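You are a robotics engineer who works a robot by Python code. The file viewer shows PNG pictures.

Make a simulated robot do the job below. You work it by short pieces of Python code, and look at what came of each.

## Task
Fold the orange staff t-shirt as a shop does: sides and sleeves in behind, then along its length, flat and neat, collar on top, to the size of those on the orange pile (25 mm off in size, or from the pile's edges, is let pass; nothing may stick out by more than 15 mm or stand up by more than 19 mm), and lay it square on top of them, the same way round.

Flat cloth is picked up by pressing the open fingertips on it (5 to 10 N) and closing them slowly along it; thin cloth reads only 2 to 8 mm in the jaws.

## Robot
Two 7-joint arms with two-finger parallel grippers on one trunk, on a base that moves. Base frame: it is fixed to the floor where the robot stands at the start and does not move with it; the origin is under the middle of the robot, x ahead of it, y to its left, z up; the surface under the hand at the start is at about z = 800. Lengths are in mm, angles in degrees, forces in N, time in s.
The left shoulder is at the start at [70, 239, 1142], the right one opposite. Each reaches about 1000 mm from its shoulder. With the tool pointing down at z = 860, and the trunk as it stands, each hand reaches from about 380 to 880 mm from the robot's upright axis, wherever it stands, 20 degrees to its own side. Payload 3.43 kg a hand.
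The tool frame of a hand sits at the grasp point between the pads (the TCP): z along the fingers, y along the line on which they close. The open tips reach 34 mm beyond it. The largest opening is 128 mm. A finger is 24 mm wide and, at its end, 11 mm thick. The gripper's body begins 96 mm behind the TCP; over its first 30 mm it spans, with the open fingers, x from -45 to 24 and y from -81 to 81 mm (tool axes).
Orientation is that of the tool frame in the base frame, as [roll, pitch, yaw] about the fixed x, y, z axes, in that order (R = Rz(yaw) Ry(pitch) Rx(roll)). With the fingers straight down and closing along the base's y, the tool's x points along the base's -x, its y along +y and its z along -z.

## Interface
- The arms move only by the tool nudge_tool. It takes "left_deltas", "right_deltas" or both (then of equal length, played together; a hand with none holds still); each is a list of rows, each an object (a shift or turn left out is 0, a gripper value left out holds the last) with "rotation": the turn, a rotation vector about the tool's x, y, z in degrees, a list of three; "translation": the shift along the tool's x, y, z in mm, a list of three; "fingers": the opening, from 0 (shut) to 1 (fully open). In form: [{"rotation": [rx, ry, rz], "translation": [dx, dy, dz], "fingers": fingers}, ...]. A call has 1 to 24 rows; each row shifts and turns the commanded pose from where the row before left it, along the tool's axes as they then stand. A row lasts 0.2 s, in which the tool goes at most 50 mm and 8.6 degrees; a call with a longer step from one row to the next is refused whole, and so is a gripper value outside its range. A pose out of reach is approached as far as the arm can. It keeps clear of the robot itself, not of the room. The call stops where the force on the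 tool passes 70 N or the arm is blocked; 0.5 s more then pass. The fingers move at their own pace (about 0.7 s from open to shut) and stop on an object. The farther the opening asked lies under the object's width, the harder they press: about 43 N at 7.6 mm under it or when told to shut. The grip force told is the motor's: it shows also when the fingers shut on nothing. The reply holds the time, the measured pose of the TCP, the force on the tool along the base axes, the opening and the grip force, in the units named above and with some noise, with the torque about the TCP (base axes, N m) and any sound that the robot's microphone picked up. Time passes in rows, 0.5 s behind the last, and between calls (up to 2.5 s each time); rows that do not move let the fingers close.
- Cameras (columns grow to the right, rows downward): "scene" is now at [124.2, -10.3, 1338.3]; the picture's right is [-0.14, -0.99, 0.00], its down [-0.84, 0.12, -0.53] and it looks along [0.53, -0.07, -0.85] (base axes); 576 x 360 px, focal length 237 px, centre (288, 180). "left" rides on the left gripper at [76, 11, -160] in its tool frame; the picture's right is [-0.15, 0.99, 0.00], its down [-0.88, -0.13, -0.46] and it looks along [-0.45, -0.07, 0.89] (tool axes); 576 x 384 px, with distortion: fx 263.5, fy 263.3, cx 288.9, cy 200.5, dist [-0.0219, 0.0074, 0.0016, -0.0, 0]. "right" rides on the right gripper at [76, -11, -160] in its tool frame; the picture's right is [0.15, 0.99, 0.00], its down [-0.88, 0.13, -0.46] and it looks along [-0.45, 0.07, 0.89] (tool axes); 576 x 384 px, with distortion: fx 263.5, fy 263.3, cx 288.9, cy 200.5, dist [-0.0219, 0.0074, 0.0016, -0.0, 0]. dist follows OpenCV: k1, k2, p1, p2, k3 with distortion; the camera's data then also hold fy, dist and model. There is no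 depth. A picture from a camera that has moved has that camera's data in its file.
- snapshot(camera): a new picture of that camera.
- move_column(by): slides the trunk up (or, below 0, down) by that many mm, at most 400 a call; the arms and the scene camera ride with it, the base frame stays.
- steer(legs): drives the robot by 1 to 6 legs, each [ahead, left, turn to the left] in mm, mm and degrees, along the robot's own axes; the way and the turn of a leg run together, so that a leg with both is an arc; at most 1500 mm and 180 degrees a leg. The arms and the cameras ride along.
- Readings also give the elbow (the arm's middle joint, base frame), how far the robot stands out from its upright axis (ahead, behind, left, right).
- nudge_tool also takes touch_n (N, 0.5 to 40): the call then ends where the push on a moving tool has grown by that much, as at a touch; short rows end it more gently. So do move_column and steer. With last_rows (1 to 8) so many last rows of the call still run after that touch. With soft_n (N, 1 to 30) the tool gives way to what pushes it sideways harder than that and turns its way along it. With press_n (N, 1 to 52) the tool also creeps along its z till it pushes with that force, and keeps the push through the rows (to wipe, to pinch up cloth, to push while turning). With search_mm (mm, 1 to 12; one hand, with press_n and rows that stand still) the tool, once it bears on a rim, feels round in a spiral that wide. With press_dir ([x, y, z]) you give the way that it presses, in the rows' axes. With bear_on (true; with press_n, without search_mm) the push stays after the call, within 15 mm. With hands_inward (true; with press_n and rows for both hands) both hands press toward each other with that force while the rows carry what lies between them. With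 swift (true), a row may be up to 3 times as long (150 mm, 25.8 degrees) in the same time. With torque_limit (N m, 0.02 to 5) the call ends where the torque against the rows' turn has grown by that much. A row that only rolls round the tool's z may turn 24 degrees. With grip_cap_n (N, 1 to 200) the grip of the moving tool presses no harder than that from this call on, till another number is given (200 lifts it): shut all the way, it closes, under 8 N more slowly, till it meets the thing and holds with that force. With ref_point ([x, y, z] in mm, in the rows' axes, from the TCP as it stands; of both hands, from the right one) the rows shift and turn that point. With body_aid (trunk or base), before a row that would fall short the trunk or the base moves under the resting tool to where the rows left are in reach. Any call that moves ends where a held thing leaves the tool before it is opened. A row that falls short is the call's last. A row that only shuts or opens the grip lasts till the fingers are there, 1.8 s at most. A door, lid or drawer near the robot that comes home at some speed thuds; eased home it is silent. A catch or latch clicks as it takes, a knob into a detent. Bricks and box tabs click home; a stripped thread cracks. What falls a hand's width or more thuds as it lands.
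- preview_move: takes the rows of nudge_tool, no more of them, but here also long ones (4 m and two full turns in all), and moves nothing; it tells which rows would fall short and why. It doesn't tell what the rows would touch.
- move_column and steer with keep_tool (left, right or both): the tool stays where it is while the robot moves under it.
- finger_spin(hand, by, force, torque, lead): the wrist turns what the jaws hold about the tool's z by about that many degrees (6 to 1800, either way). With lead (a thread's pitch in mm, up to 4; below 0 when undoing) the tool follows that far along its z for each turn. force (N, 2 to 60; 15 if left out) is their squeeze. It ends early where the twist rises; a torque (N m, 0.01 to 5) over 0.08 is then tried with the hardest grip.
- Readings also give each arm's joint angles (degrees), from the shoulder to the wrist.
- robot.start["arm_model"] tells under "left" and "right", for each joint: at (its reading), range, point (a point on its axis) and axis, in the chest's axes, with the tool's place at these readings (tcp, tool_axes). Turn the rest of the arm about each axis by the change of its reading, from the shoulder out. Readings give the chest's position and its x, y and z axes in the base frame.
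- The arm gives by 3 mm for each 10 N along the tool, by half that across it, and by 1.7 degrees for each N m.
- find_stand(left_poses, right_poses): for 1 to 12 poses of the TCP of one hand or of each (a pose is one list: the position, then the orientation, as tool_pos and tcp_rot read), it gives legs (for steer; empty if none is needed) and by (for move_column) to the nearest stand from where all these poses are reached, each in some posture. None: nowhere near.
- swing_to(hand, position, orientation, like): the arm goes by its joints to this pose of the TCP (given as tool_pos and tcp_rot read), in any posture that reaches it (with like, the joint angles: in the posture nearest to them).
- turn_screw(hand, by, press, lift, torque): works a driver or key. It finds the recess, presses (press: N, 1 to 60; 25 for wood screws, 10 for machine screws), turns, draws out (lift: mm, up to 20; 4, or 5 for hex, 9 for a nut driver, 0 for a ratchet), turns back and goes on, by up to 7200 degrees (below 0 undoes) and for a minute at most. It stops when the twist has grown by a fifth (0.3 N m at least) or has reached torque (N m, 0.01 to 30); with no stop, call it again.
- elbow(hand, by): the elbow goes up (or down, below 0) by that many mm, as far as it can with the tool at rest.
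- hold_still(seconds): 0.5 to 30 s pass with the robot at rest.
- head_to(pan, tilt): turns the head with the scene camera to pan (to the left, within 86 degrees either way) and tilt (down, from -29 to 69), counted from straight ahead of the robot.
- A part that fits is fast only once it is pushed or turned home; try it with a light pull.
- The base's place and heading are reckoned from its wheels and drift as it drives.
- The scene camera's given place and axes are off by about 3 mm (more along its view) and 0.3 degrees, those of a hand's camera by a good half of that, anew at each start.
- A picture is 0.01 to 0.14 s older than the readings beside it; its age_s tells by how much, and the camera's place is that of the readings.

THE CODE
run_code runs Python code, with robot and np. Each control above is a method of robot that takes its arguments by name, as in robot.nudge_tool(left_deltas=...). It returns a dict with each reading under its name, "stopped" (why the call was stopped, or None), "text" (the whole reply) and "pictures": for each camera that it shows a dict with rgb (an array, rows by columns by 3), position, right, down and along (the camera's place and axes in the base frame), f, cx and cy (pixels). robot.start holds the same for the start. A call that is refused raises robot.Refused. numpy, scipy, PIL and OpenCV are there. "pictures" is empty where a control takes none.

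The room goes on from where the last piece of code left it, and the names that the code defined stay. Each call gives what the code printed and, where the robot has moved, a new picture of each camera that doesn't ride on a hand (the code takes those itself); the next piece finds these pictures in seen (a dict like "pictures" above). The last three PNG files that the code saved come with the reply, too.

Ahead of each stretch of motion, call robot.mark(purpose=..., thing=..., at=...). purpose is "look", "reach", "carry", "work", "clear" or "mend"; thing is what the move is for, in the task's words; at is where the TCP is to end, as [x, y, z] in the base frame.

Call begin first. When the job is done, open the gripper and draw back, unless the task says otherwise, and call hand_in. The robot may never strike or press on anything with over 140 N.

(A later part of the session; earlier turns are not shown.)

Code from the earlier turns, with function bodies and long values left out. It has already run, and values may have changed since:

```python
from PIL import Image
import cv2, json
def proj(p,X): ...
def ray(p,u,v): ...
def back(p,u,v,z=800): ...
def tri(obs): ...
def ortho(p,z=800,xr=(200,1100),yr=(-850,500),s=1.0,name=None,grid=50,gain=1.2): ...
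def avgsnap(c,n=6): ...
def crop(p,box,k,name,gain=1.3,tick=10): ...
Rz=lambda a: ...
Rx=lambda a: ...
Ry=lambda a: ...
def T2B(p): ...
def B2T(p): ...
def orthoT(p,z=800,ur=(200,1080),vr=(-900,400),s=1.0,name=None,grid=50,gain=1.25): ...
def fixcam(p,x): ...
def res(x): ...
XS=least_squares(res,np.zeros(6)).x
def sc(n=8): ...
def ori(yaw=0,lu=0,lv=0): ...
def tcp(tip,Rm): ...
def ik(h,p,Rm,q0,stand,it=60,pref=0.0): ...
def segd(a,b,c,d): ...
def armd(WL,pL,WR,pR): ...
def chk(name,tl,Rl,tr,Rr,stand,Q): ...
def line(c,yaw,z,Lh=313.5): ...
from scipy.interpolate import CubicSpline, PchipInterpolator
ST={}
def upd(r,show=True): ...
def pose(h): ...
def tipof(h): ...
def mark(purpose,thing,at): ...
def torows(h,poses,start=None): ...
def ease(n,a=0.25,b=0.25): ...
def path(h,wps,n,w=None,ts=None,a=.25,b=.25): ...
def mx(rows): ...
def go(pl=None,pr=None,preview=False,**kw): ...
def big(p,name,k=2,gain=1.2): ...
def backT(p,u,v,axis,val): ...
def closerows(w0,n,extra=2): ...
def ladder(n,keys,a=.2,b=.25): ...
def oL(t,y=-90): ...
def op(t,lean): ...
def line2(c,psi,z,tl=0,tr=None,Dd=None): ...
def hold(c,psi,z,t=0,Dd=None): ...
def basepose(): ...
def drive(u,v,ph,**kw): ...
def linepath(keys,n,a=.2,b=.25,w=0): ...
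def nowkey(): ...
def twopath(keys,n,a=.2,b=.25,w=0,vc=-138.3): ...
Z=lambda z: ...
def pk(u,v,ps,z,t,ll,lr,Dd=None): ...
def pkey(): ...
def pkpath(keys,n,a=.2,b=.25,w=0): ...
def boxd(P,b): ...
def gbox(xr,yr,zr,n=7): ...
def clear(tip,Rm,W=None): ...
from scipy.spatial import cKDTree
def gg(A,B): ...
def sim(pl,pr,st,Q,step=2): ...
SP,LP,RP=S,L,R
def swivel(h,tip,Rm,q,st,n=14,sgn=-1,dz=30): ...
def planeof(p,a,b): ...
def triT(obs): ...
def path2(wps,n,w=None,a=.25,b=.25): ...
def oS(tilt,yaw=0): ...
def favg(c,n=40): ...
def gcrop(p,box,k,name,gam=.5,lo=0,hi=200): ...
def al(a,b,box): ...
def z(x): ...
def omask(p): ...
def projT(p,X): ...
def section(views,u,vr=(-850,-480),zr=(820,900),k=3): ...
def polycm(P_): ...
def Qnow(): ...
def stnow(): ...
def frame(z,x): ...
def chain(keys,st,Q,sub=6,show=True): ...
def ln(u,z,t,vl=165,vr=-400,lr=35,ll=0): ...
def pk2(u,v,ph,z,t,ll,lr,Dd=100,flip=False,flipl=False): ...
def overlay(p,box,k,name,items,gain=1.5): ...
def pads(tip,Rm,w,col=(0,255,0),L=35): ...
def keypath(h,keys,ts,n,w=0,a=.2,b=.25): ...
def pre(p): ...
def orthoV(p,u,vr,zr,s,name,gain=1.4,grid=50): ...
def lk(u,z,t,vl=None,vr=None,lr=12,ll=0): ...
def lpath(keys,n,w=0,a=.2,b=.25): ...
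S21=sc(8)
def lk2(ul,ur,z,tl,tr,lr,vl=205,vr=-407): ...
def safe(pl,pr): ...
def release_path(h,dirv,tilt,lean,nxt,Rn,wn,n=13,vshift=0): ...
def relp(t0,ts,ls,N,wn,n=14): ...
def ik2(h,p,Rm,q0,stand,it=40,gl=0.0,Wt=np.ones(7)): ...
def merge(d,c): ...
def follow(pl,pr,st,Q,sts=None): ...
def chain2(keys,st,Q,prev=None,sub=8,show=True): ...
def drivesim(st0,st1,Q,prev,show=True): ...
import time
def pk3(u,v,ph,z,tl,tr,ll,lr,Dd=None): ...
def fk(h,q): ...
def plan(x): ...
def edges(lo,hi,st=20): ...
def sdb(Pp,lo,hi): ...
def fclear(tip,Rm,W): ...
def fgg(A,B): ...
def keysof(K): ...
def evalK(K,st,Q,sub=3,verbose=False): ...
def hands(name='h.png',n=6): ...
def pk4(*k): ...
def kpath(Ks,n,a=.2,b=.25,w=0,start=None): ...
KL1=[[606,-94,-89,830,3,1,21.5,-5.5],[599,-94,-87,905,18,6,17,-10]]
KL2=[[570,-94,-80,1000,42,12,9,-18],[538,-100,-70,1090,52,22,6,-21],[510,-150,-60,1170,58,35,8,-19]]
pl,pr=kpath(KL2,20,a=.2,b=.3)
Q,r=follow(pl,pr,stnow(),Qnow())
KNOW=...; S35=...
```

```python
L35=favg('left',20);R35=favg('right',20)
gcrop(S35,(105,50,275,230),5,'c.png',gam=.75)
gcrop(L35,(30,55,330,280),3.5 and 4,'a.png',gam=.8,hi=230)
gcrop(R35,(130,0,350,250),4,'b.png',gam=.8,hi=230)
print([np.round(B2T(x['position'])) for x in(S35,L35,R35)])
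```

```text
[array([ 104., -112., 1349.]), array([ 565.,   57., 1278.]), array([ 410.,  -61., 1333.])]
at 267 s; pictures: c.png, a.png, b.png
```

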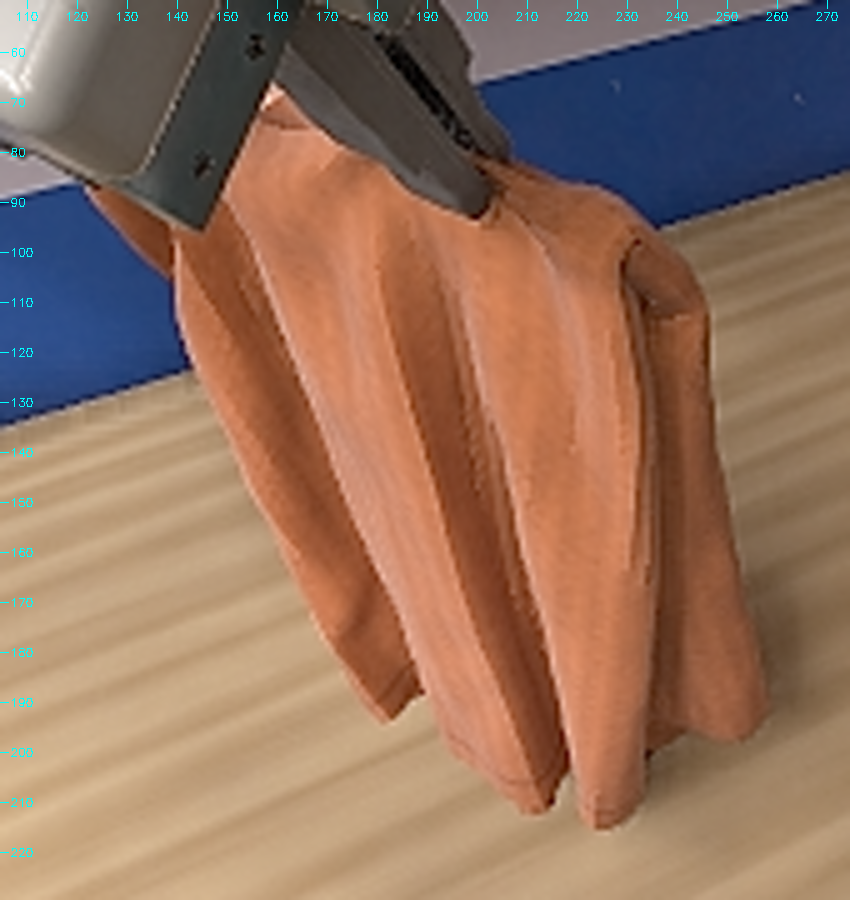

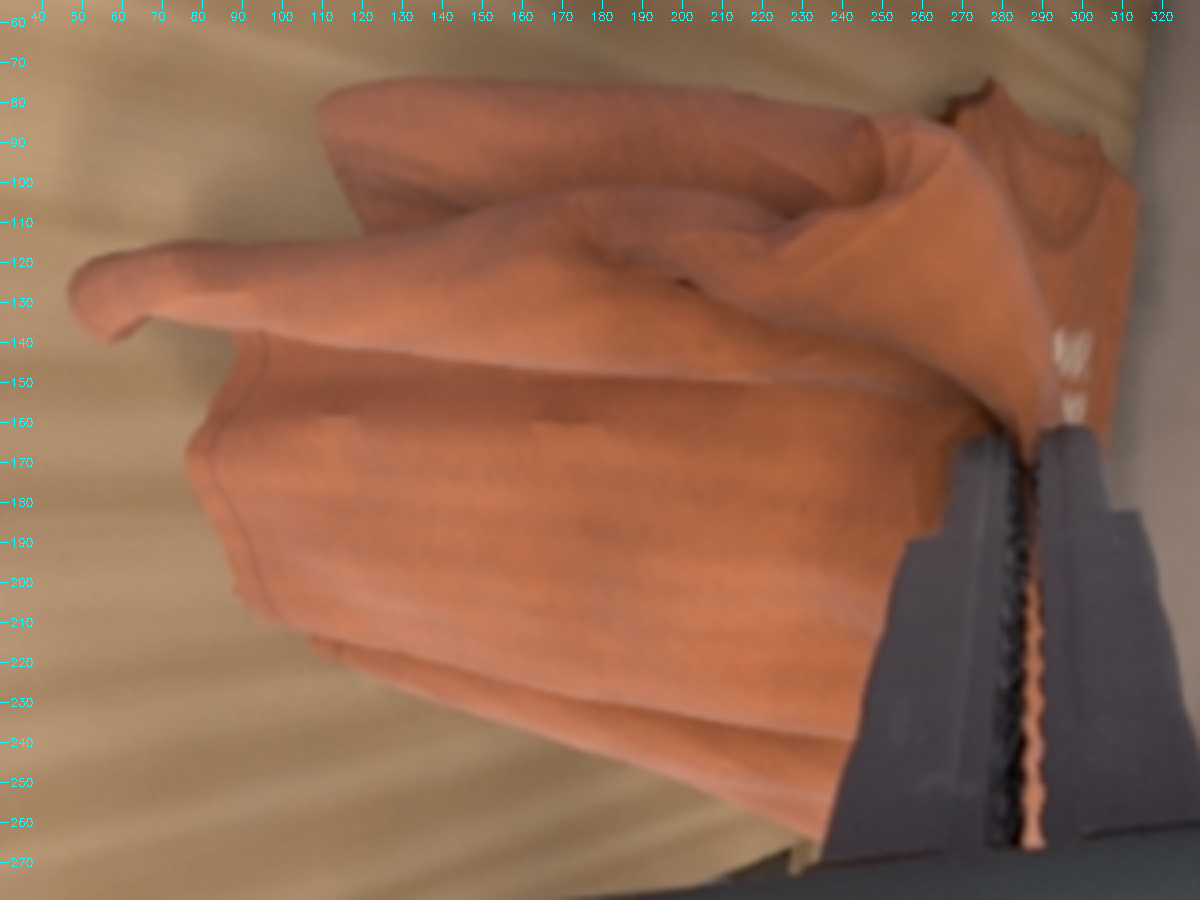

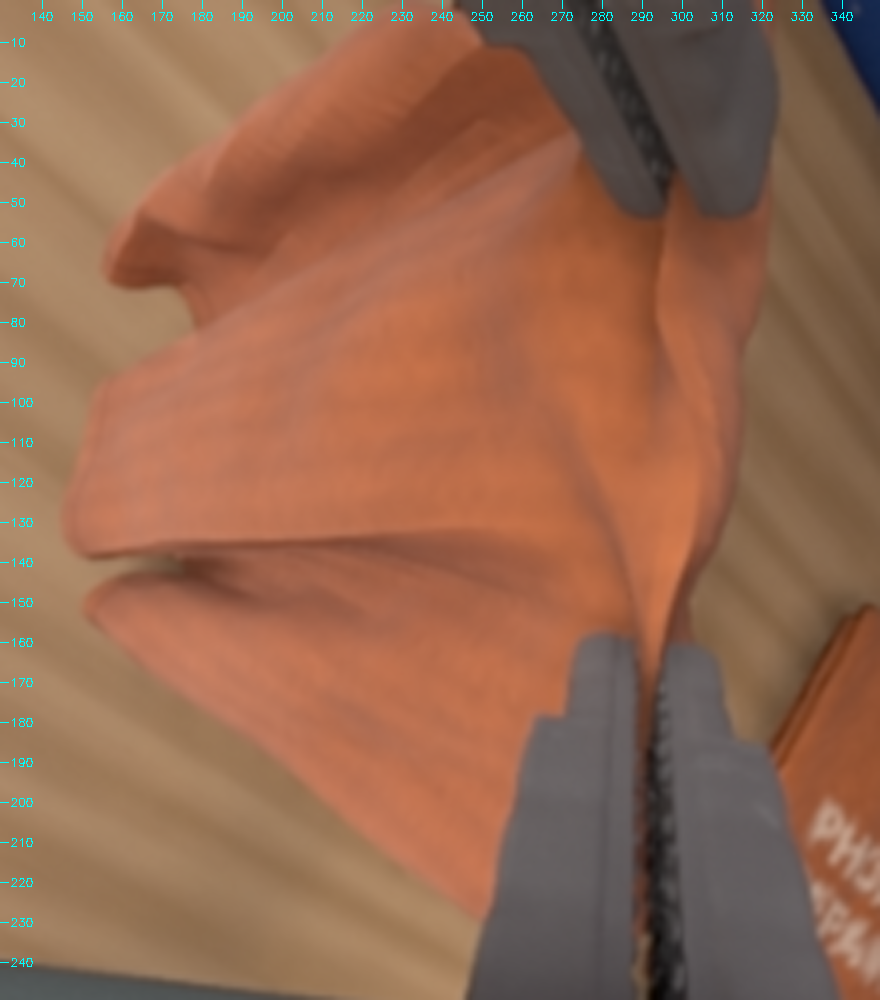

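```python
c0=np.array([510,-150,0.]);Rp=Rz(-60)
def loc(X): return np.round(Rp.T@(np.asarray(X,float)-c0))
for nm,obs in [('hem far',[(S35,182,194),(L35,56,139),(R35,158,69)]),('pleat far',[(S35,194,200),(L35,77,167),(R35,155,95)]),('pleat near',[(S35,211,212),(L35,95,208),(R35,151,137)]),('hem near',[(S35,224,215),(L35,108,216),(R35,151,151)]),('far ridge corner',[(S35,122,87),(L35,258,85)])]:
    X,e=triT(obs);print(nm,X,np.round(e,1),'local(fwd,left,z)',loc(X))
for nm,p_,x,y in[('near shoulder',S35,254,198),('far shoulder',L35,110,82),('near shoulder b',S35,235,200),('far shoulder in',L35,121,112)]:
    for z in(825,845):print(nm,z,loc(backT(p_,x,y,2,z)))
for z in(1120,1140,1160):print('near ridge corner',z,loc(backT(S35,233,98,2,z)))
```

```text
hem far [552. -75. 861.] [[ 0.4 -0.7]
 [-0.3 -0.9]
 [-1.8  0.4]] local(fwd,left,z) [-44.  74. 861.]
pleat far [518. -95. 862.] [[ 0.2 -0.8]
 [-1.6 -0.5]
 [-0.6  1. ]] local(fwd,left,z) [-44.  34. 862.]
pleat near [ 460. -120.  862.] [[ 1.1 -0.8]
 [ 1.9 -1.1]
 [-4.  -1.2]] local(fwd,left,z) [-51. -28. 862.]
hem near [ 443. -140.  851.] [[-0.5 -0. ]
 [ 0.2 -0.9]
 [-0.3  1.1]] local(fwd,left,z) [-42. -53. 851.]
far ridge corner [ 603.  -81. 1144.] [[  0.9 -10.6]
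 [-25.6   7.3]] local(fwd,left,z) [ -13.  115. 1144.]
near shoulder 825 [ 50. -78. 825.]
near shoulder 845 [ 39. -87. 845.]
far shoulder 825 [ 67. 113. 825.]
far shoulder 845 [ 58. 115. 845.]
near shoulder b 825 [ 20. -36. 825.]
near shoulder b 845 [ 10. -48. 845.]
far shoulder in 825 [ 62.  70. 825.]
far shoulder in 845 [ 52.  73. 845.]
near ridge corner 1120 [  52.  -70. 1120.]
near ridge corner 1140 [  27.  -93. 1140.]
near ridge corner 1160 [   2. -116. 1160.]
at 267 s; pictures: none, as the robot has not moved
```

```python
def sheet(names,name,cols=3,k=1.0):
    ims=[]
    for n in names:
        p_=globals().get(n)
        if isinstance(p_,dict) and 'rgb' in p_:
            im=np.zeros((384,576,3),np.uint8);r_=np.clip(p_['rgb']*1.25,0,255).astype(np.uint8);im[:r_.shape[0]]=r_;cv2.putText(im,n,(8,24),0,.8,(0,255,255),2);ims.append(im)
    while len(ims)%cols: ims.append(np.zeros((384,576,3),np.uint8))
    Image.fromarray(np.vstack([np.hstack(ims[i:i+cols]) for i in range(0,len(ims),cols)])).save(name)
sheet(['P0','SU','SU2','SR','SP','LP','RP','S3','L3'],'a.png')
sheet(['R3','L4','S5','L5','R5','S6','L6','S7','L7'],'b.png')
sheet(['S10','S11','S16','S17','S18','S19','S20','S21','S23'],'c.png')
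import shutil;print(shutil.which('gcc'),shutil.which('cc'),shutil.which('g++'))
import importlib;print([m for m in('numba','jax','torch','mujoco','warp','taichi','cython') if importlib.util.find_spec(m)])
```

```text
None None None
['mujoco']
at 267 s; pictures: a.png, b.png, c.png
```

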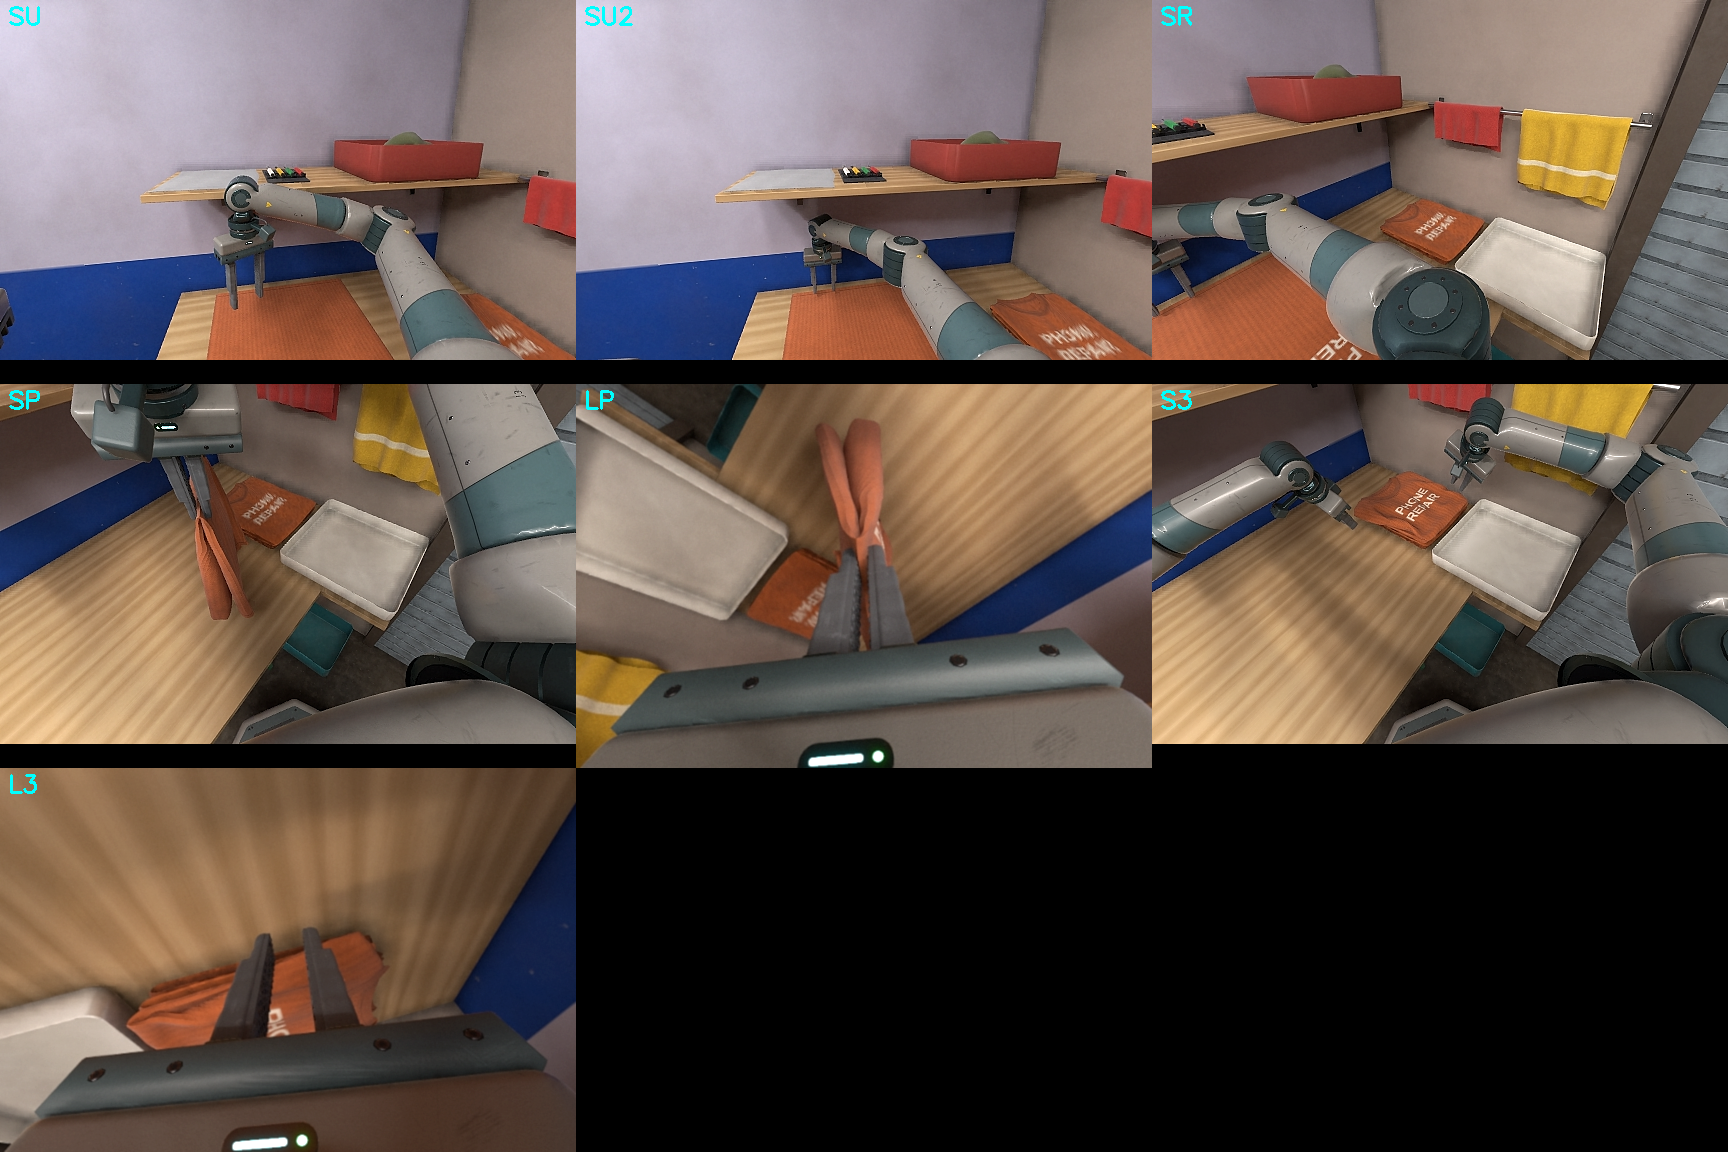

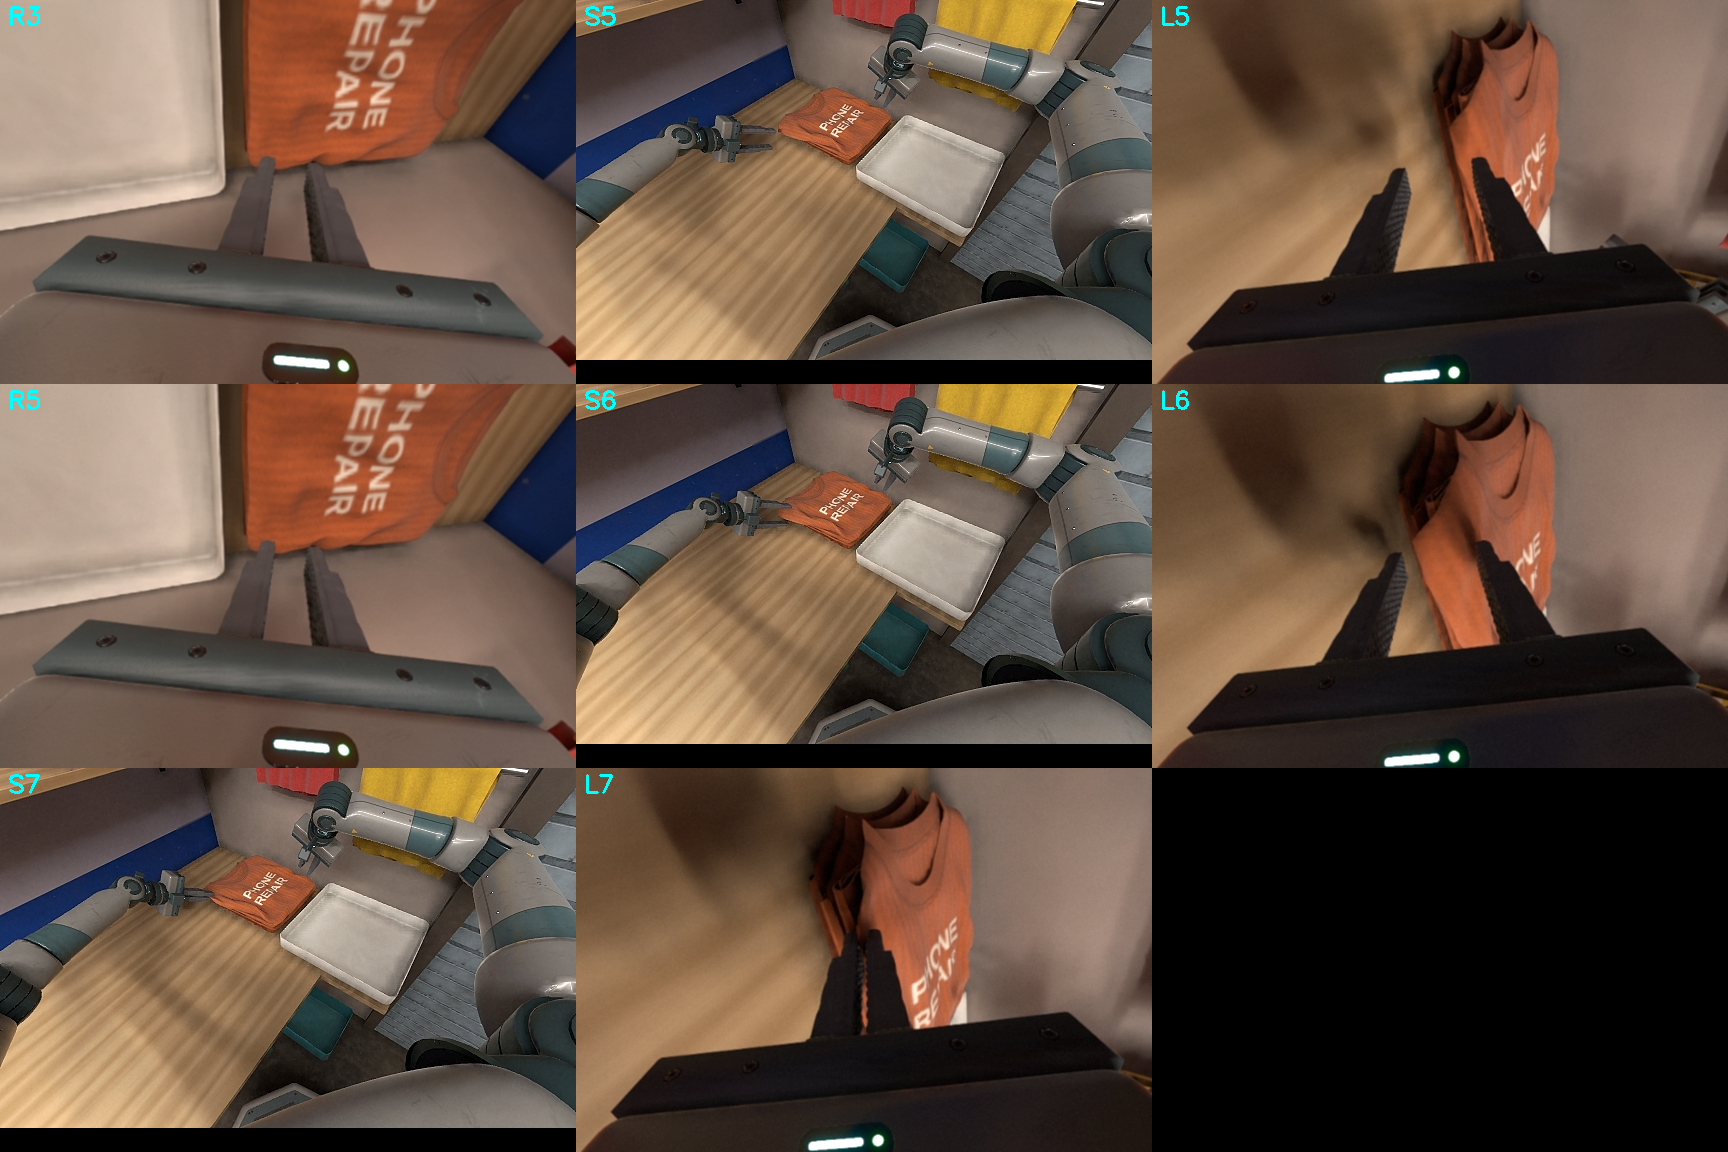

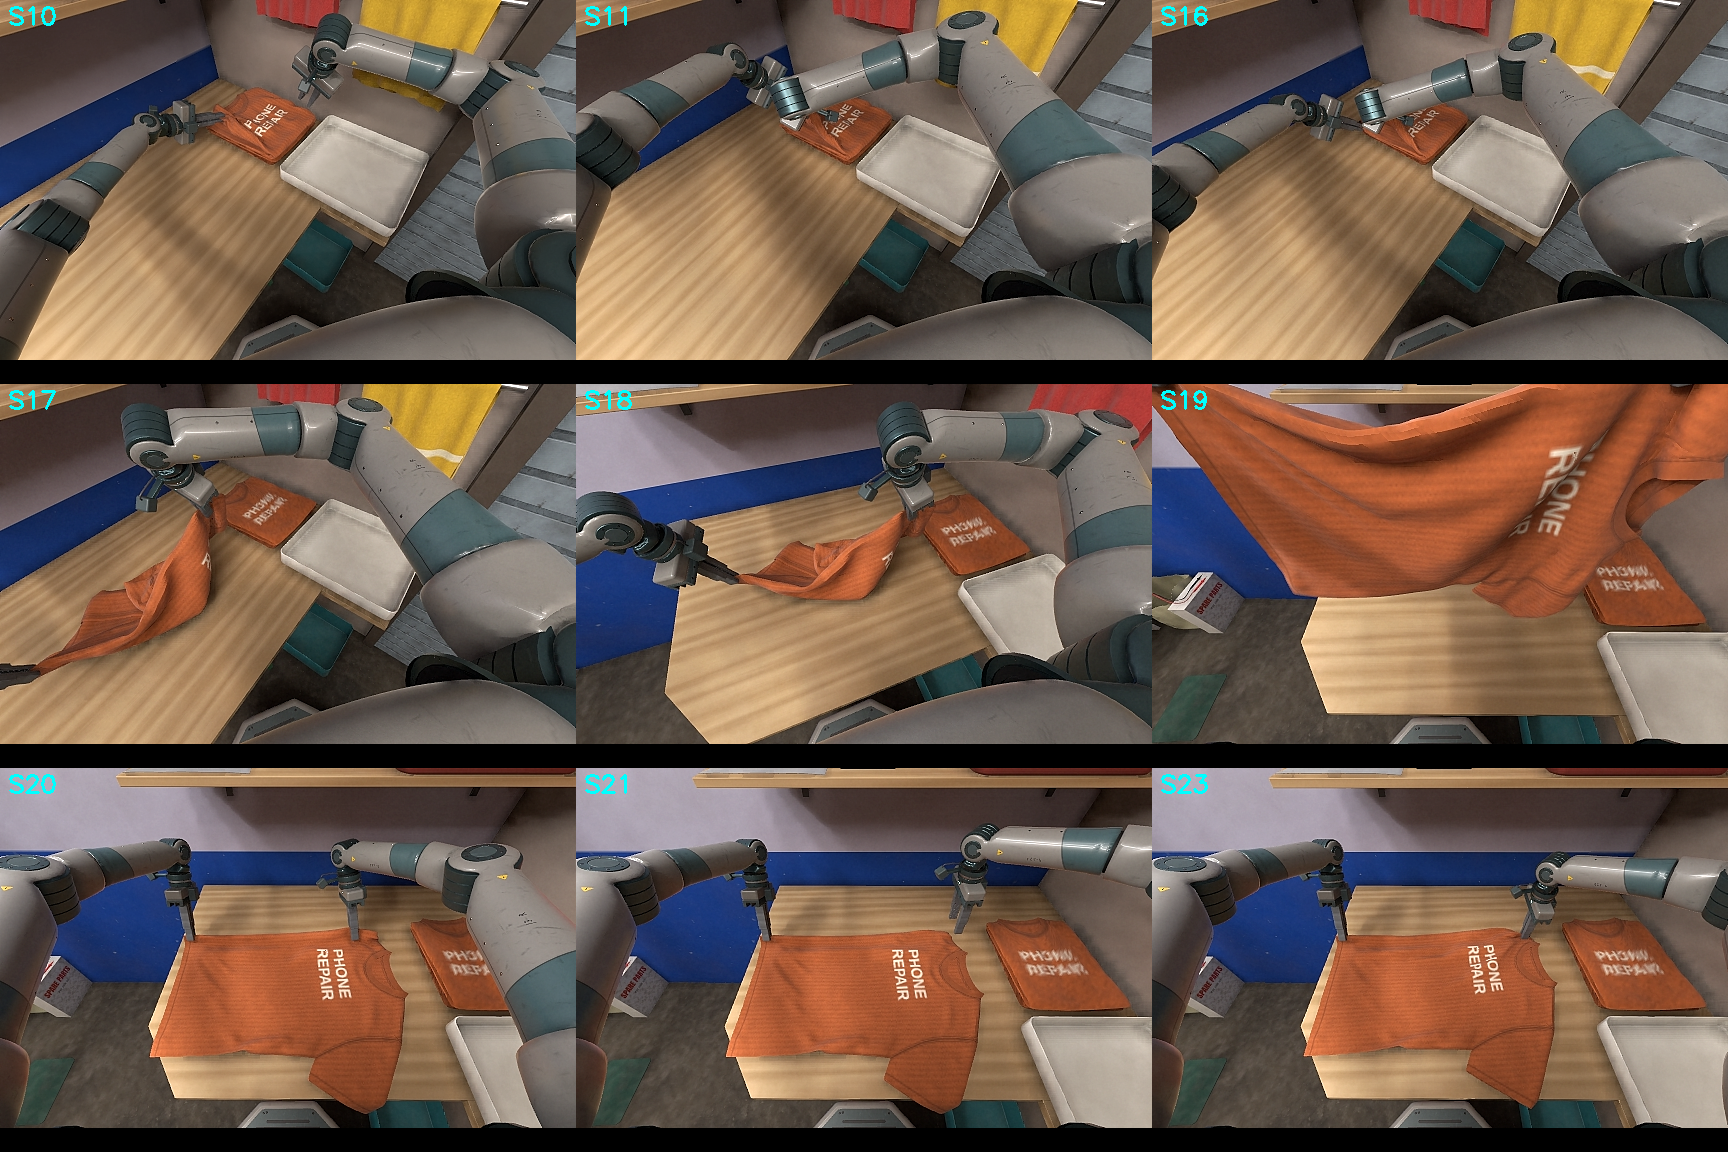

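```python
def otile(p_,z,ur,vr,s,lab):
    orthoT(p_,z,ur,vr,s,'/tmp/_t.png');im=np.array(Image.open('/tmp/_t.png').convert('RGB'));cv2.putText(im,lab,(50,im.shape[0]-10),0,.8,(0,255,255),2);return im
Image.fromarray(np.hstack([otile(globals()[n],850,(380,840),(-880,-470),1.4,n) for n in('S3','S5','R3')])).save('a.png')
gcrop(SP,(150,60,290,250),5,'b.png',gam=.75)
gcrop(LP,(210,20,370,200),5,'c.png',gam=.8,hi=230)
print(np.round(B2T(SP['position'])),np.round(B2T(LP['position'])),np.round(B2T(LP['along']),2))
```

```text
[ 107. -142. 1405.] [ 279. -214. 1335.] [ 0.5 -0.5 -0.7]
at 267 s; pictures: a.png, b.png, c.png
```

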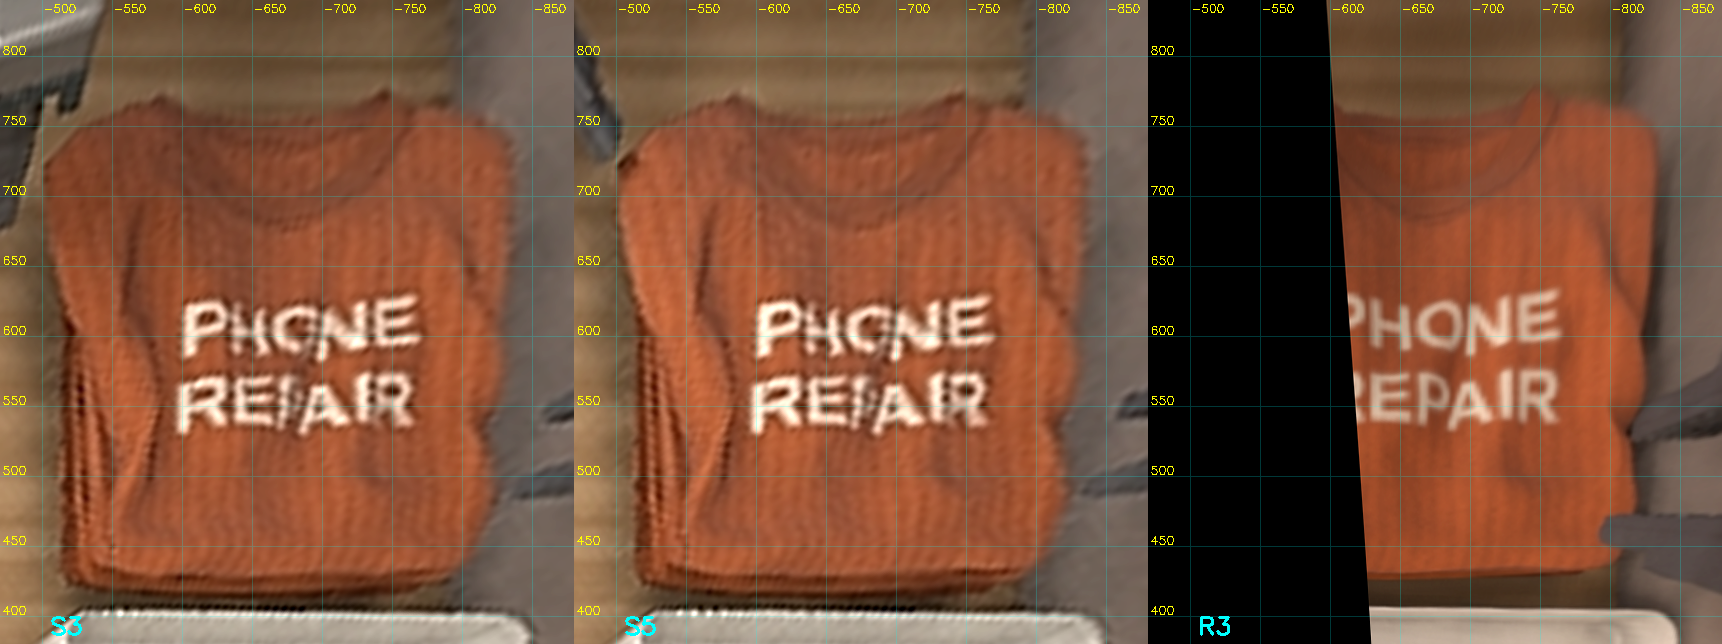

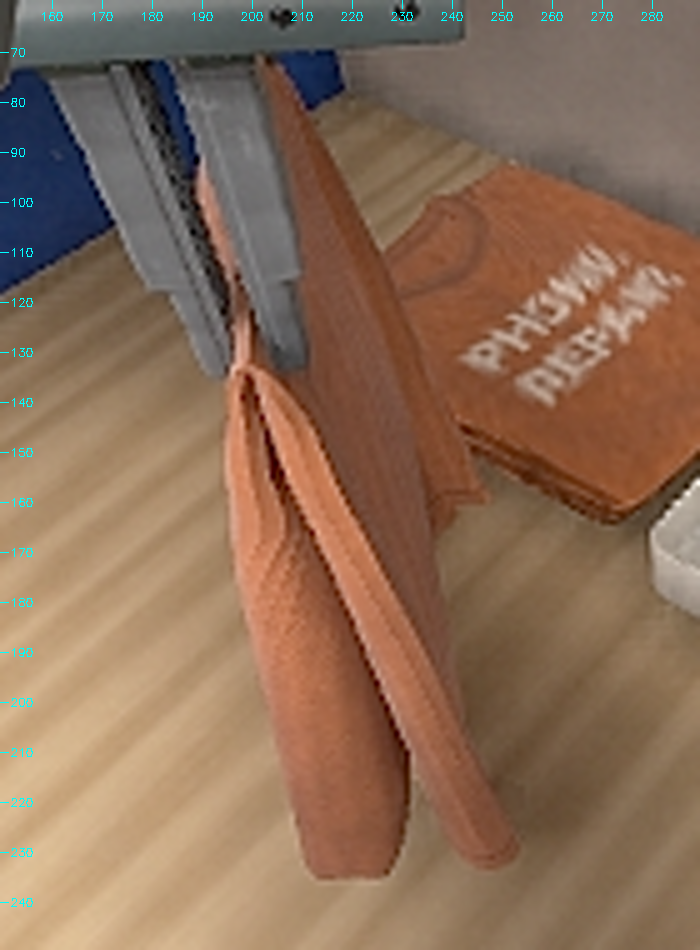

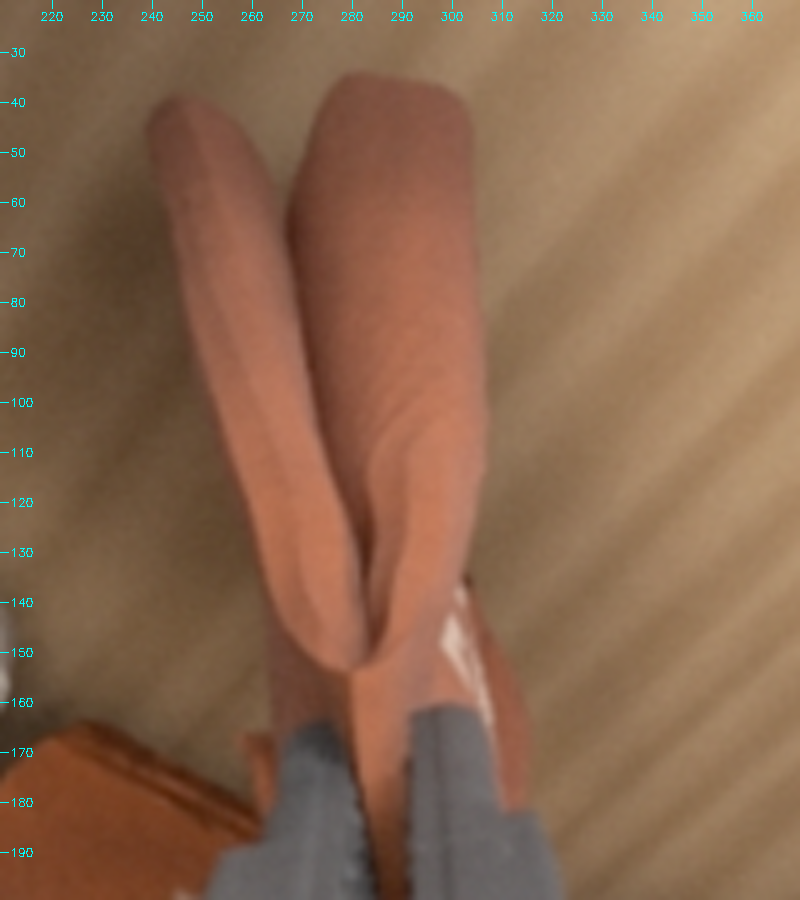

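```python
orthoT(S21,803,(150,850),(-540,300),1.3,'a.png')
print(basepose(),ST['time'])
```

```text
(np.float64(-7.545330788699861), np.float64(-40.606871133948474), -31.5) 265.7
at 267 s; pictures: a.png
```

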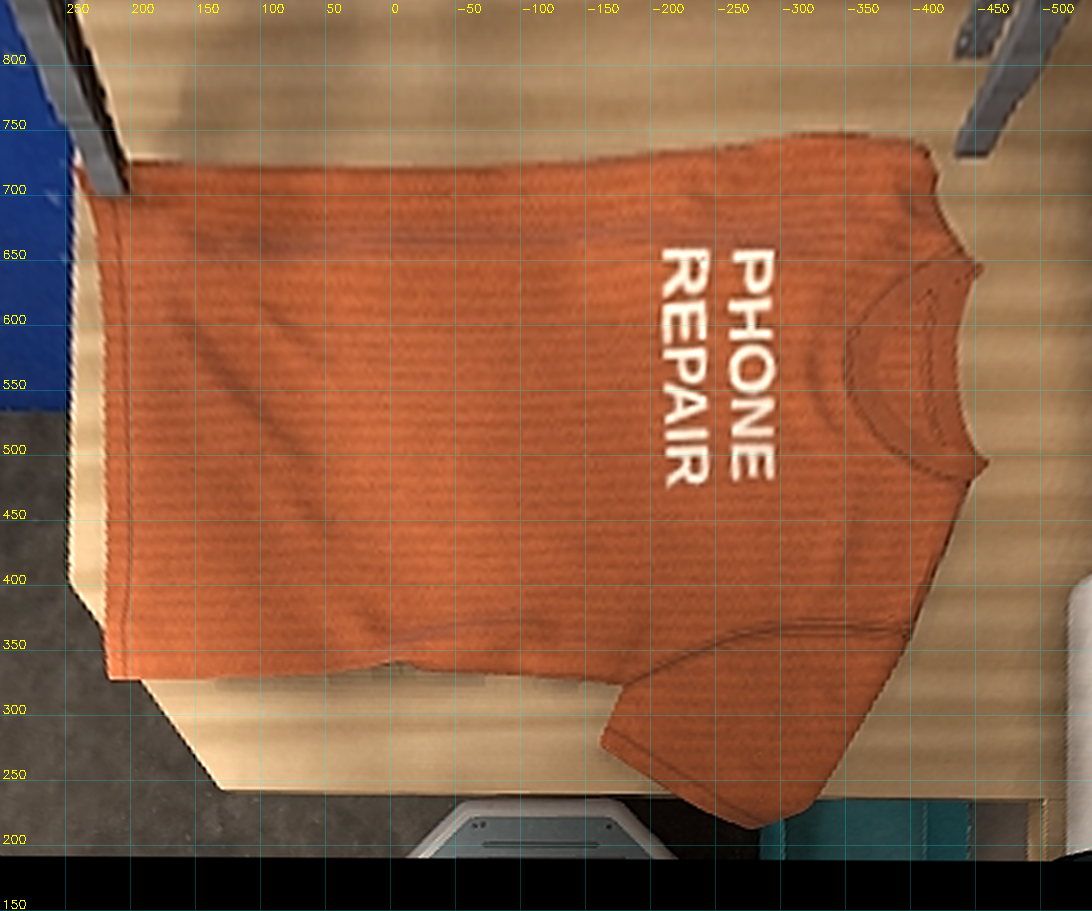

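```python
import scipy.sparse as sps
from PIL import ImageDraw
HALF=[(0,20),(50,16),(76,0),(206,60),(378,158),(291,297),(245,280),(243,684),(0,684)]
POLY=np.array(HALF+[(-x,y) for x,y in HALF[::-1][1:-1]],np.float32)
class Cloth:
    def __init__(s,h=18.,c=16.,shear=.1,v=26000.,y0=358.,x0=0.):
        xs=np.arange(-22,23)*h+x0;ys=y0+np.arange(-21,20)*h;nx,ny=len(xs),len(ys)
        cell=np.array([[cv2.pointPolygonTest(POLY,(float(xs[i]+h/2),float(ys[j]+h/2)),False)>0 for j in range(ny-1)] for i in range(nx-1)])
        m=np.zeros((nx,ny));
        for a in(0,1):
            for b in(0,1): m[a:nx-1+a,b:ny-1+b]+=cell/4
        idx=-np.ones((nx+2,ny+2),int);ii,jj=np.nonzero(m);idx[ii,jj]=np.arange(len(ii));s.idx=idx
        s.uv=np.c_[xs[ii],ys[jj]];s.w=m[ii,jj];s.m=np.maximum(s.w,.6);s.n=len(ii);s.h=h
        E={};T=[];rows=[]
        for i,j in zip(*np.nonzero(cell)):
            a,b,c_,d=idx[i,j],idx[i+1,j],idx[i+1,j+1],idx[i,j+1]
            for e in((a,b),(d,c_),(a,d),(b,c_)): E[e]=E.get(e,0)+.5
            E[(a,c_)]=shear*.5;E[(b,d)]=shear*.5
            T+=[(a,b,c_),(a,c_,d)] if (i+j)%2 else[(a,b,d),(b,c_,d)]
            rows.append(([a,b,c_,d],np.array([1,-1,1,-1])*2**.5))
        for i,j in zip(ii,jj):
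            for di,dj in((1,0),(0,1)):
                a,b=idx[i-di,j-dj],idx[i+di,j+dj];k=idx[i,j]
                if a>=0 and b>=0 and(a,k) in E and(k,b) in E: rows.append(([a,k,b],np.array([1,-2,1])*s.w[k]**.5))
        Dm=sps.lil_matrix((len(rows),s.n))
        for r,(k,v_) in enumerate(rows): Dm[r,k]=v_
        Dm=Dm.tocsr();s.K=(Dm.T@Dm*(9810*c**3/h**4)).tocsr()
        s.E=np.array(list(E));s.k=np.array(list(E.values()))*(v/h)**2;s.T=np.array(T)
        ne=len(s.E);s.G=sps.csr_matrix((np.r_[np.ones(ne),-np.ones(ne)],(np.r_[np.arange(ne),np.arange(ne)],np.r_[s.E[:,1],s.E[:,0]])),shape=(ne,s.n));s.GT=s.G.T.tocsr()
        s.L0=np.linalg.norm(s.G@s.uv,axis=1);s.dt=.62*h/v/(1+shear)**.5;s.tuv=s.uv[s.T].mean(1);s.pin=np.zeros(s.n,bool);s.th=3.0;s.old={}
    def pairs(s):
        X=s.X;C=X[s.T].mean(1);M=cKDTree(X).sparse_distance_matrix(cKDTree(C),s.h*.95,output_type='ndarray');v,t=M['i'],M['j']
        k=np.linalg.norm(s.uv[v]-s.tuv[t],axis=1)>1.45*s.h;v,t=v[k],t[k]
        A=X[s.T[t,0]];e1=X[s.T[t,1]]-A;e2=X[s.T[t,2]]-A;N=np.cross(e1,e2);a2=(N*N).sum(1);r=X[v]-A
        b1=(np.cross(r,e2)*N).sum(1)/a2;b2=(np.cross(e1,r)*N).sum(1)/a2;N/=np.sqrt(a2)[:,None];d=(r*N).sum(1);b=np.c_[1-b1-b2,b1,b2]
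        k=(b.min(1)>-.15)&(abs(d)<s.th+5);v,t,b,N,d=v[k],t[k],b[k],N[k],d[k];sg=np.sign(d);key=v.astype(np.int64)*10000+t
        if len(s.old):
            ok_,os_=s.old;pos=np.clip(np.searchsorted(ok_,key),0,len(ok_)-1);hit=ok_[pos]==key;sg[hit]=os_[pos[hit]]
        o=np.argsort(key);s.old=(key[o],sg[o]) if len(key) else {}
        k=~(s.pin[v]&s.pin[s.T[t]].any(1));v,t,b,N,sg=v[k],t[k],b[k],N[k],sg[k]
        b=np.clip(b,0,1);b/=b.sum(1)[:,None];n=len(v);r=np.arange(n)
        s.C=sps.csr_matrix((np.r_[np.ones(n),-b.ravel()],(np.r_[r,np.repeat(r,3)],np.r_[v,s.T[t].ravel()])),shape=(n,s.n));s.CT=s.C.T.tocsr();s.N=N*sg[:,None]
    def run(s,T,damp=5.,mu=.5,floor=None,muf=.5,move=None):
        if not hasattr(s,'V'): s.V=np.zeros_like(s.X)
        dt=s.dt;kc=6e4;im=(dt/s.m)[:,None];free=(~s.pin)[:,None]
        for it in range(int(T/dt)):
            if it%16==0: s.pairs()
            X=s.X;V=s.V;d=s.G@X;L=np.sqrt(np.einsum('ij,ij->i',d,d));dv=np.einsum('ij,ij->i',s.G@V,d)/L
            F=-(s.GT@(d*(s.k*(L-s.L0+dv*dt*.12)/L)[:,None]))-s.K@X;F[:,2]-=9810*s.w
            if s.N.shape[0]:
                fn=np.clip(s.th-np.einsum('ij,ij->i',s.C@X,s.N),0,6)*kc;rv=s.C@V;vn=np.einsum('ij,ij->i',rv,s.N);vt=rv-vn[:,None]*s.N;sp=np.sqrt(np.einsum('ij,ij->i',vt,vt))+1e-9
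                F+=s.CT@(s.N*(fn-60*vn*(fn>0))[:,None]-vt*np.minimum(mu*fn/sp,.08/dt)[:,None])
            V=V*(1-damp*dt)+F*im
            if floor is not None:
                zf,Nf=floor(X);pen=(zf+1.5-X[:,2])*Nf[:,2];vn=np.einsum('ij,ij->i',V,Nf);jn=np.maximum(0,np.minimum(pen/dt*np.where(pen>0,.05,1),300)-vn);V=V+jn[:,None]*Nf
                vt=V-np.einsum('ij,ij->i',V,Nf)[:,None]*Nf;sp=np.linalg.norm(vt,axis=1)+1e-9;V=V-vt*np.minimum(1,muf*jn/sp)[:,None]
            V=V*free;s.X=X+V*dt;s.V=V
            if move is not None: s.X[s.pin]=move(it*dt/T)
def sidefold(uv,fa=128,fb=128,back=None):
    "returns x and depth (0 = panel, + = behind)"
    x=uv[:,0].copy();dep=np.zeros(len(x))
    for sg,f,dd in((-1,fa,3.5),(1,fb,7.)):
        a=sg*uv[:,0];m=a>f;x[m]=sg*(2*f-a[m]);dep[m]=dd*np.clip((a[m]-f)/18,0,1)
        if back: 
            m=a>back;x[m]=sg*(2*f-2*back+a[m]);dep[m]=dd+3.5*np.clip((a[m]-back)/18,0,1)
    return x,dep
def hang(xp,cap=True,c=16,shear=.1,f=126,T=2.2,back=None,h=18.,mu=.5,pw=13):
    s=Cloth(h=h,c=c,shear=shear);x,dep=sidefold(s.uv,f,f,back);y=s.uv[:,1]-358;sg=-np.sign(y);a=np.abs(y)
    off=np.where(a>0,(12.5-dep)*np.clip(.55+a/60,0,1),0)
    s.X=np.c_[sg*off,x,-a-dep*np.clip(1-a/60,0,1)*.8]+np.random.RandomState(0).randn(s.n,3)*.05
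    s.pin=(np.abs(np.abs(x)-xp)<=pw)&(a<=h*1.01)&((dep==0)|cap)
    s.run(T,mu=mu);return s
def report(s,f=126):
    o=[]
    for nm,ya,yb in(('sh',15,75),('y180',165,195),('ridge',350,366),('y520',510,530),('hem',665,690)):
        m=(s.uv[:,1]>=ya)&(s.uv[:,1]<=yb)&(abs(s.uv[:,0])<215);o.append(f"{nm} {s.X[m,1].min():.0f}..{s.X[m,1].max():.0f} th{np.ptp(s.X[m,0]):.0f}")
    return ' | '.join(o)+f' v{np.abs(s.V).max():.0f}'
def draw(s,views=((0,0),(180,0),(90,0),(0,-89)),k=1.0,size=(380,460),ctr=None):
    ims=[];C=s.X.mean(0) if ctr is None else np.array(ctr)
    for az,el in views:
        f=-np.array([np.cos(np.radians(az))*np.cos(np.radians(el)),np.sin(np.radians(az))*np.cos(np.radians(el)),np.sin(np.radians(el))]);r=np.cross(f,[0,0,1]);r/=np.linalg.norm(r);u=np.cross(r,f)
        P_=(s.X-C)@np.array([r,-u,f]).T;im=np.full((size[1],size[0],3),235,np.uint8);N=np.cross(P_[s.T[:,1]]-P_[s.T[:,0]],P_[s.T[:,2]]-P_[s.T[:,0]]);N/=np.linalg.norm(N,axis=1)[:,None]
        for t in np.argsort(-P_[s.T,2].mean(1)):
            col=np.array((240,120,50) if abs(s.tuv[t,0])<126 else((70,150,240) if abs(s.tuv[t,0])<245 else(70,200,110)))*(.35+.65*abs(N[t]@[.4,.3,.866]))
            cv2.fillConvexPoly(im,np.round((P_[s.T[t],:2]*k+np.array(size)/2)*8).astype(np.int32),col.tolist(),cv2.LINE_AA,3)
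        ims.append(im)
    return np.hstack(ims)
t0=time.time();s1=hang(81);print(time.time()-t0,s1.n,report(s1))
s2=hang(54);print(report(s2));s3=hang(54,False);print(report(s3))
Image.fromarray(np.vstack([draw(x) for x in(s1,s2,s3)])).save('a.png')
```

```text
7.3221189975738525 1186 sh -131..121 th63 | y180 -125..123 th45 | ridge -126..126 th1 | y520 -124..124 th25 | hem -126..129 th38 v324
sh -110..113 th64 | y180 -117..118 th43 | ridge -126..126 th4 | y520 -120..117 th30 | hem -110..108 th52 v323
sh -64..75 th91 | y180 -94..118 th67 | ridge -99..97 th15 | y520 -111..108 th77 | hem -72..83 th107 v69
at 267 s; pictures: a.png
```

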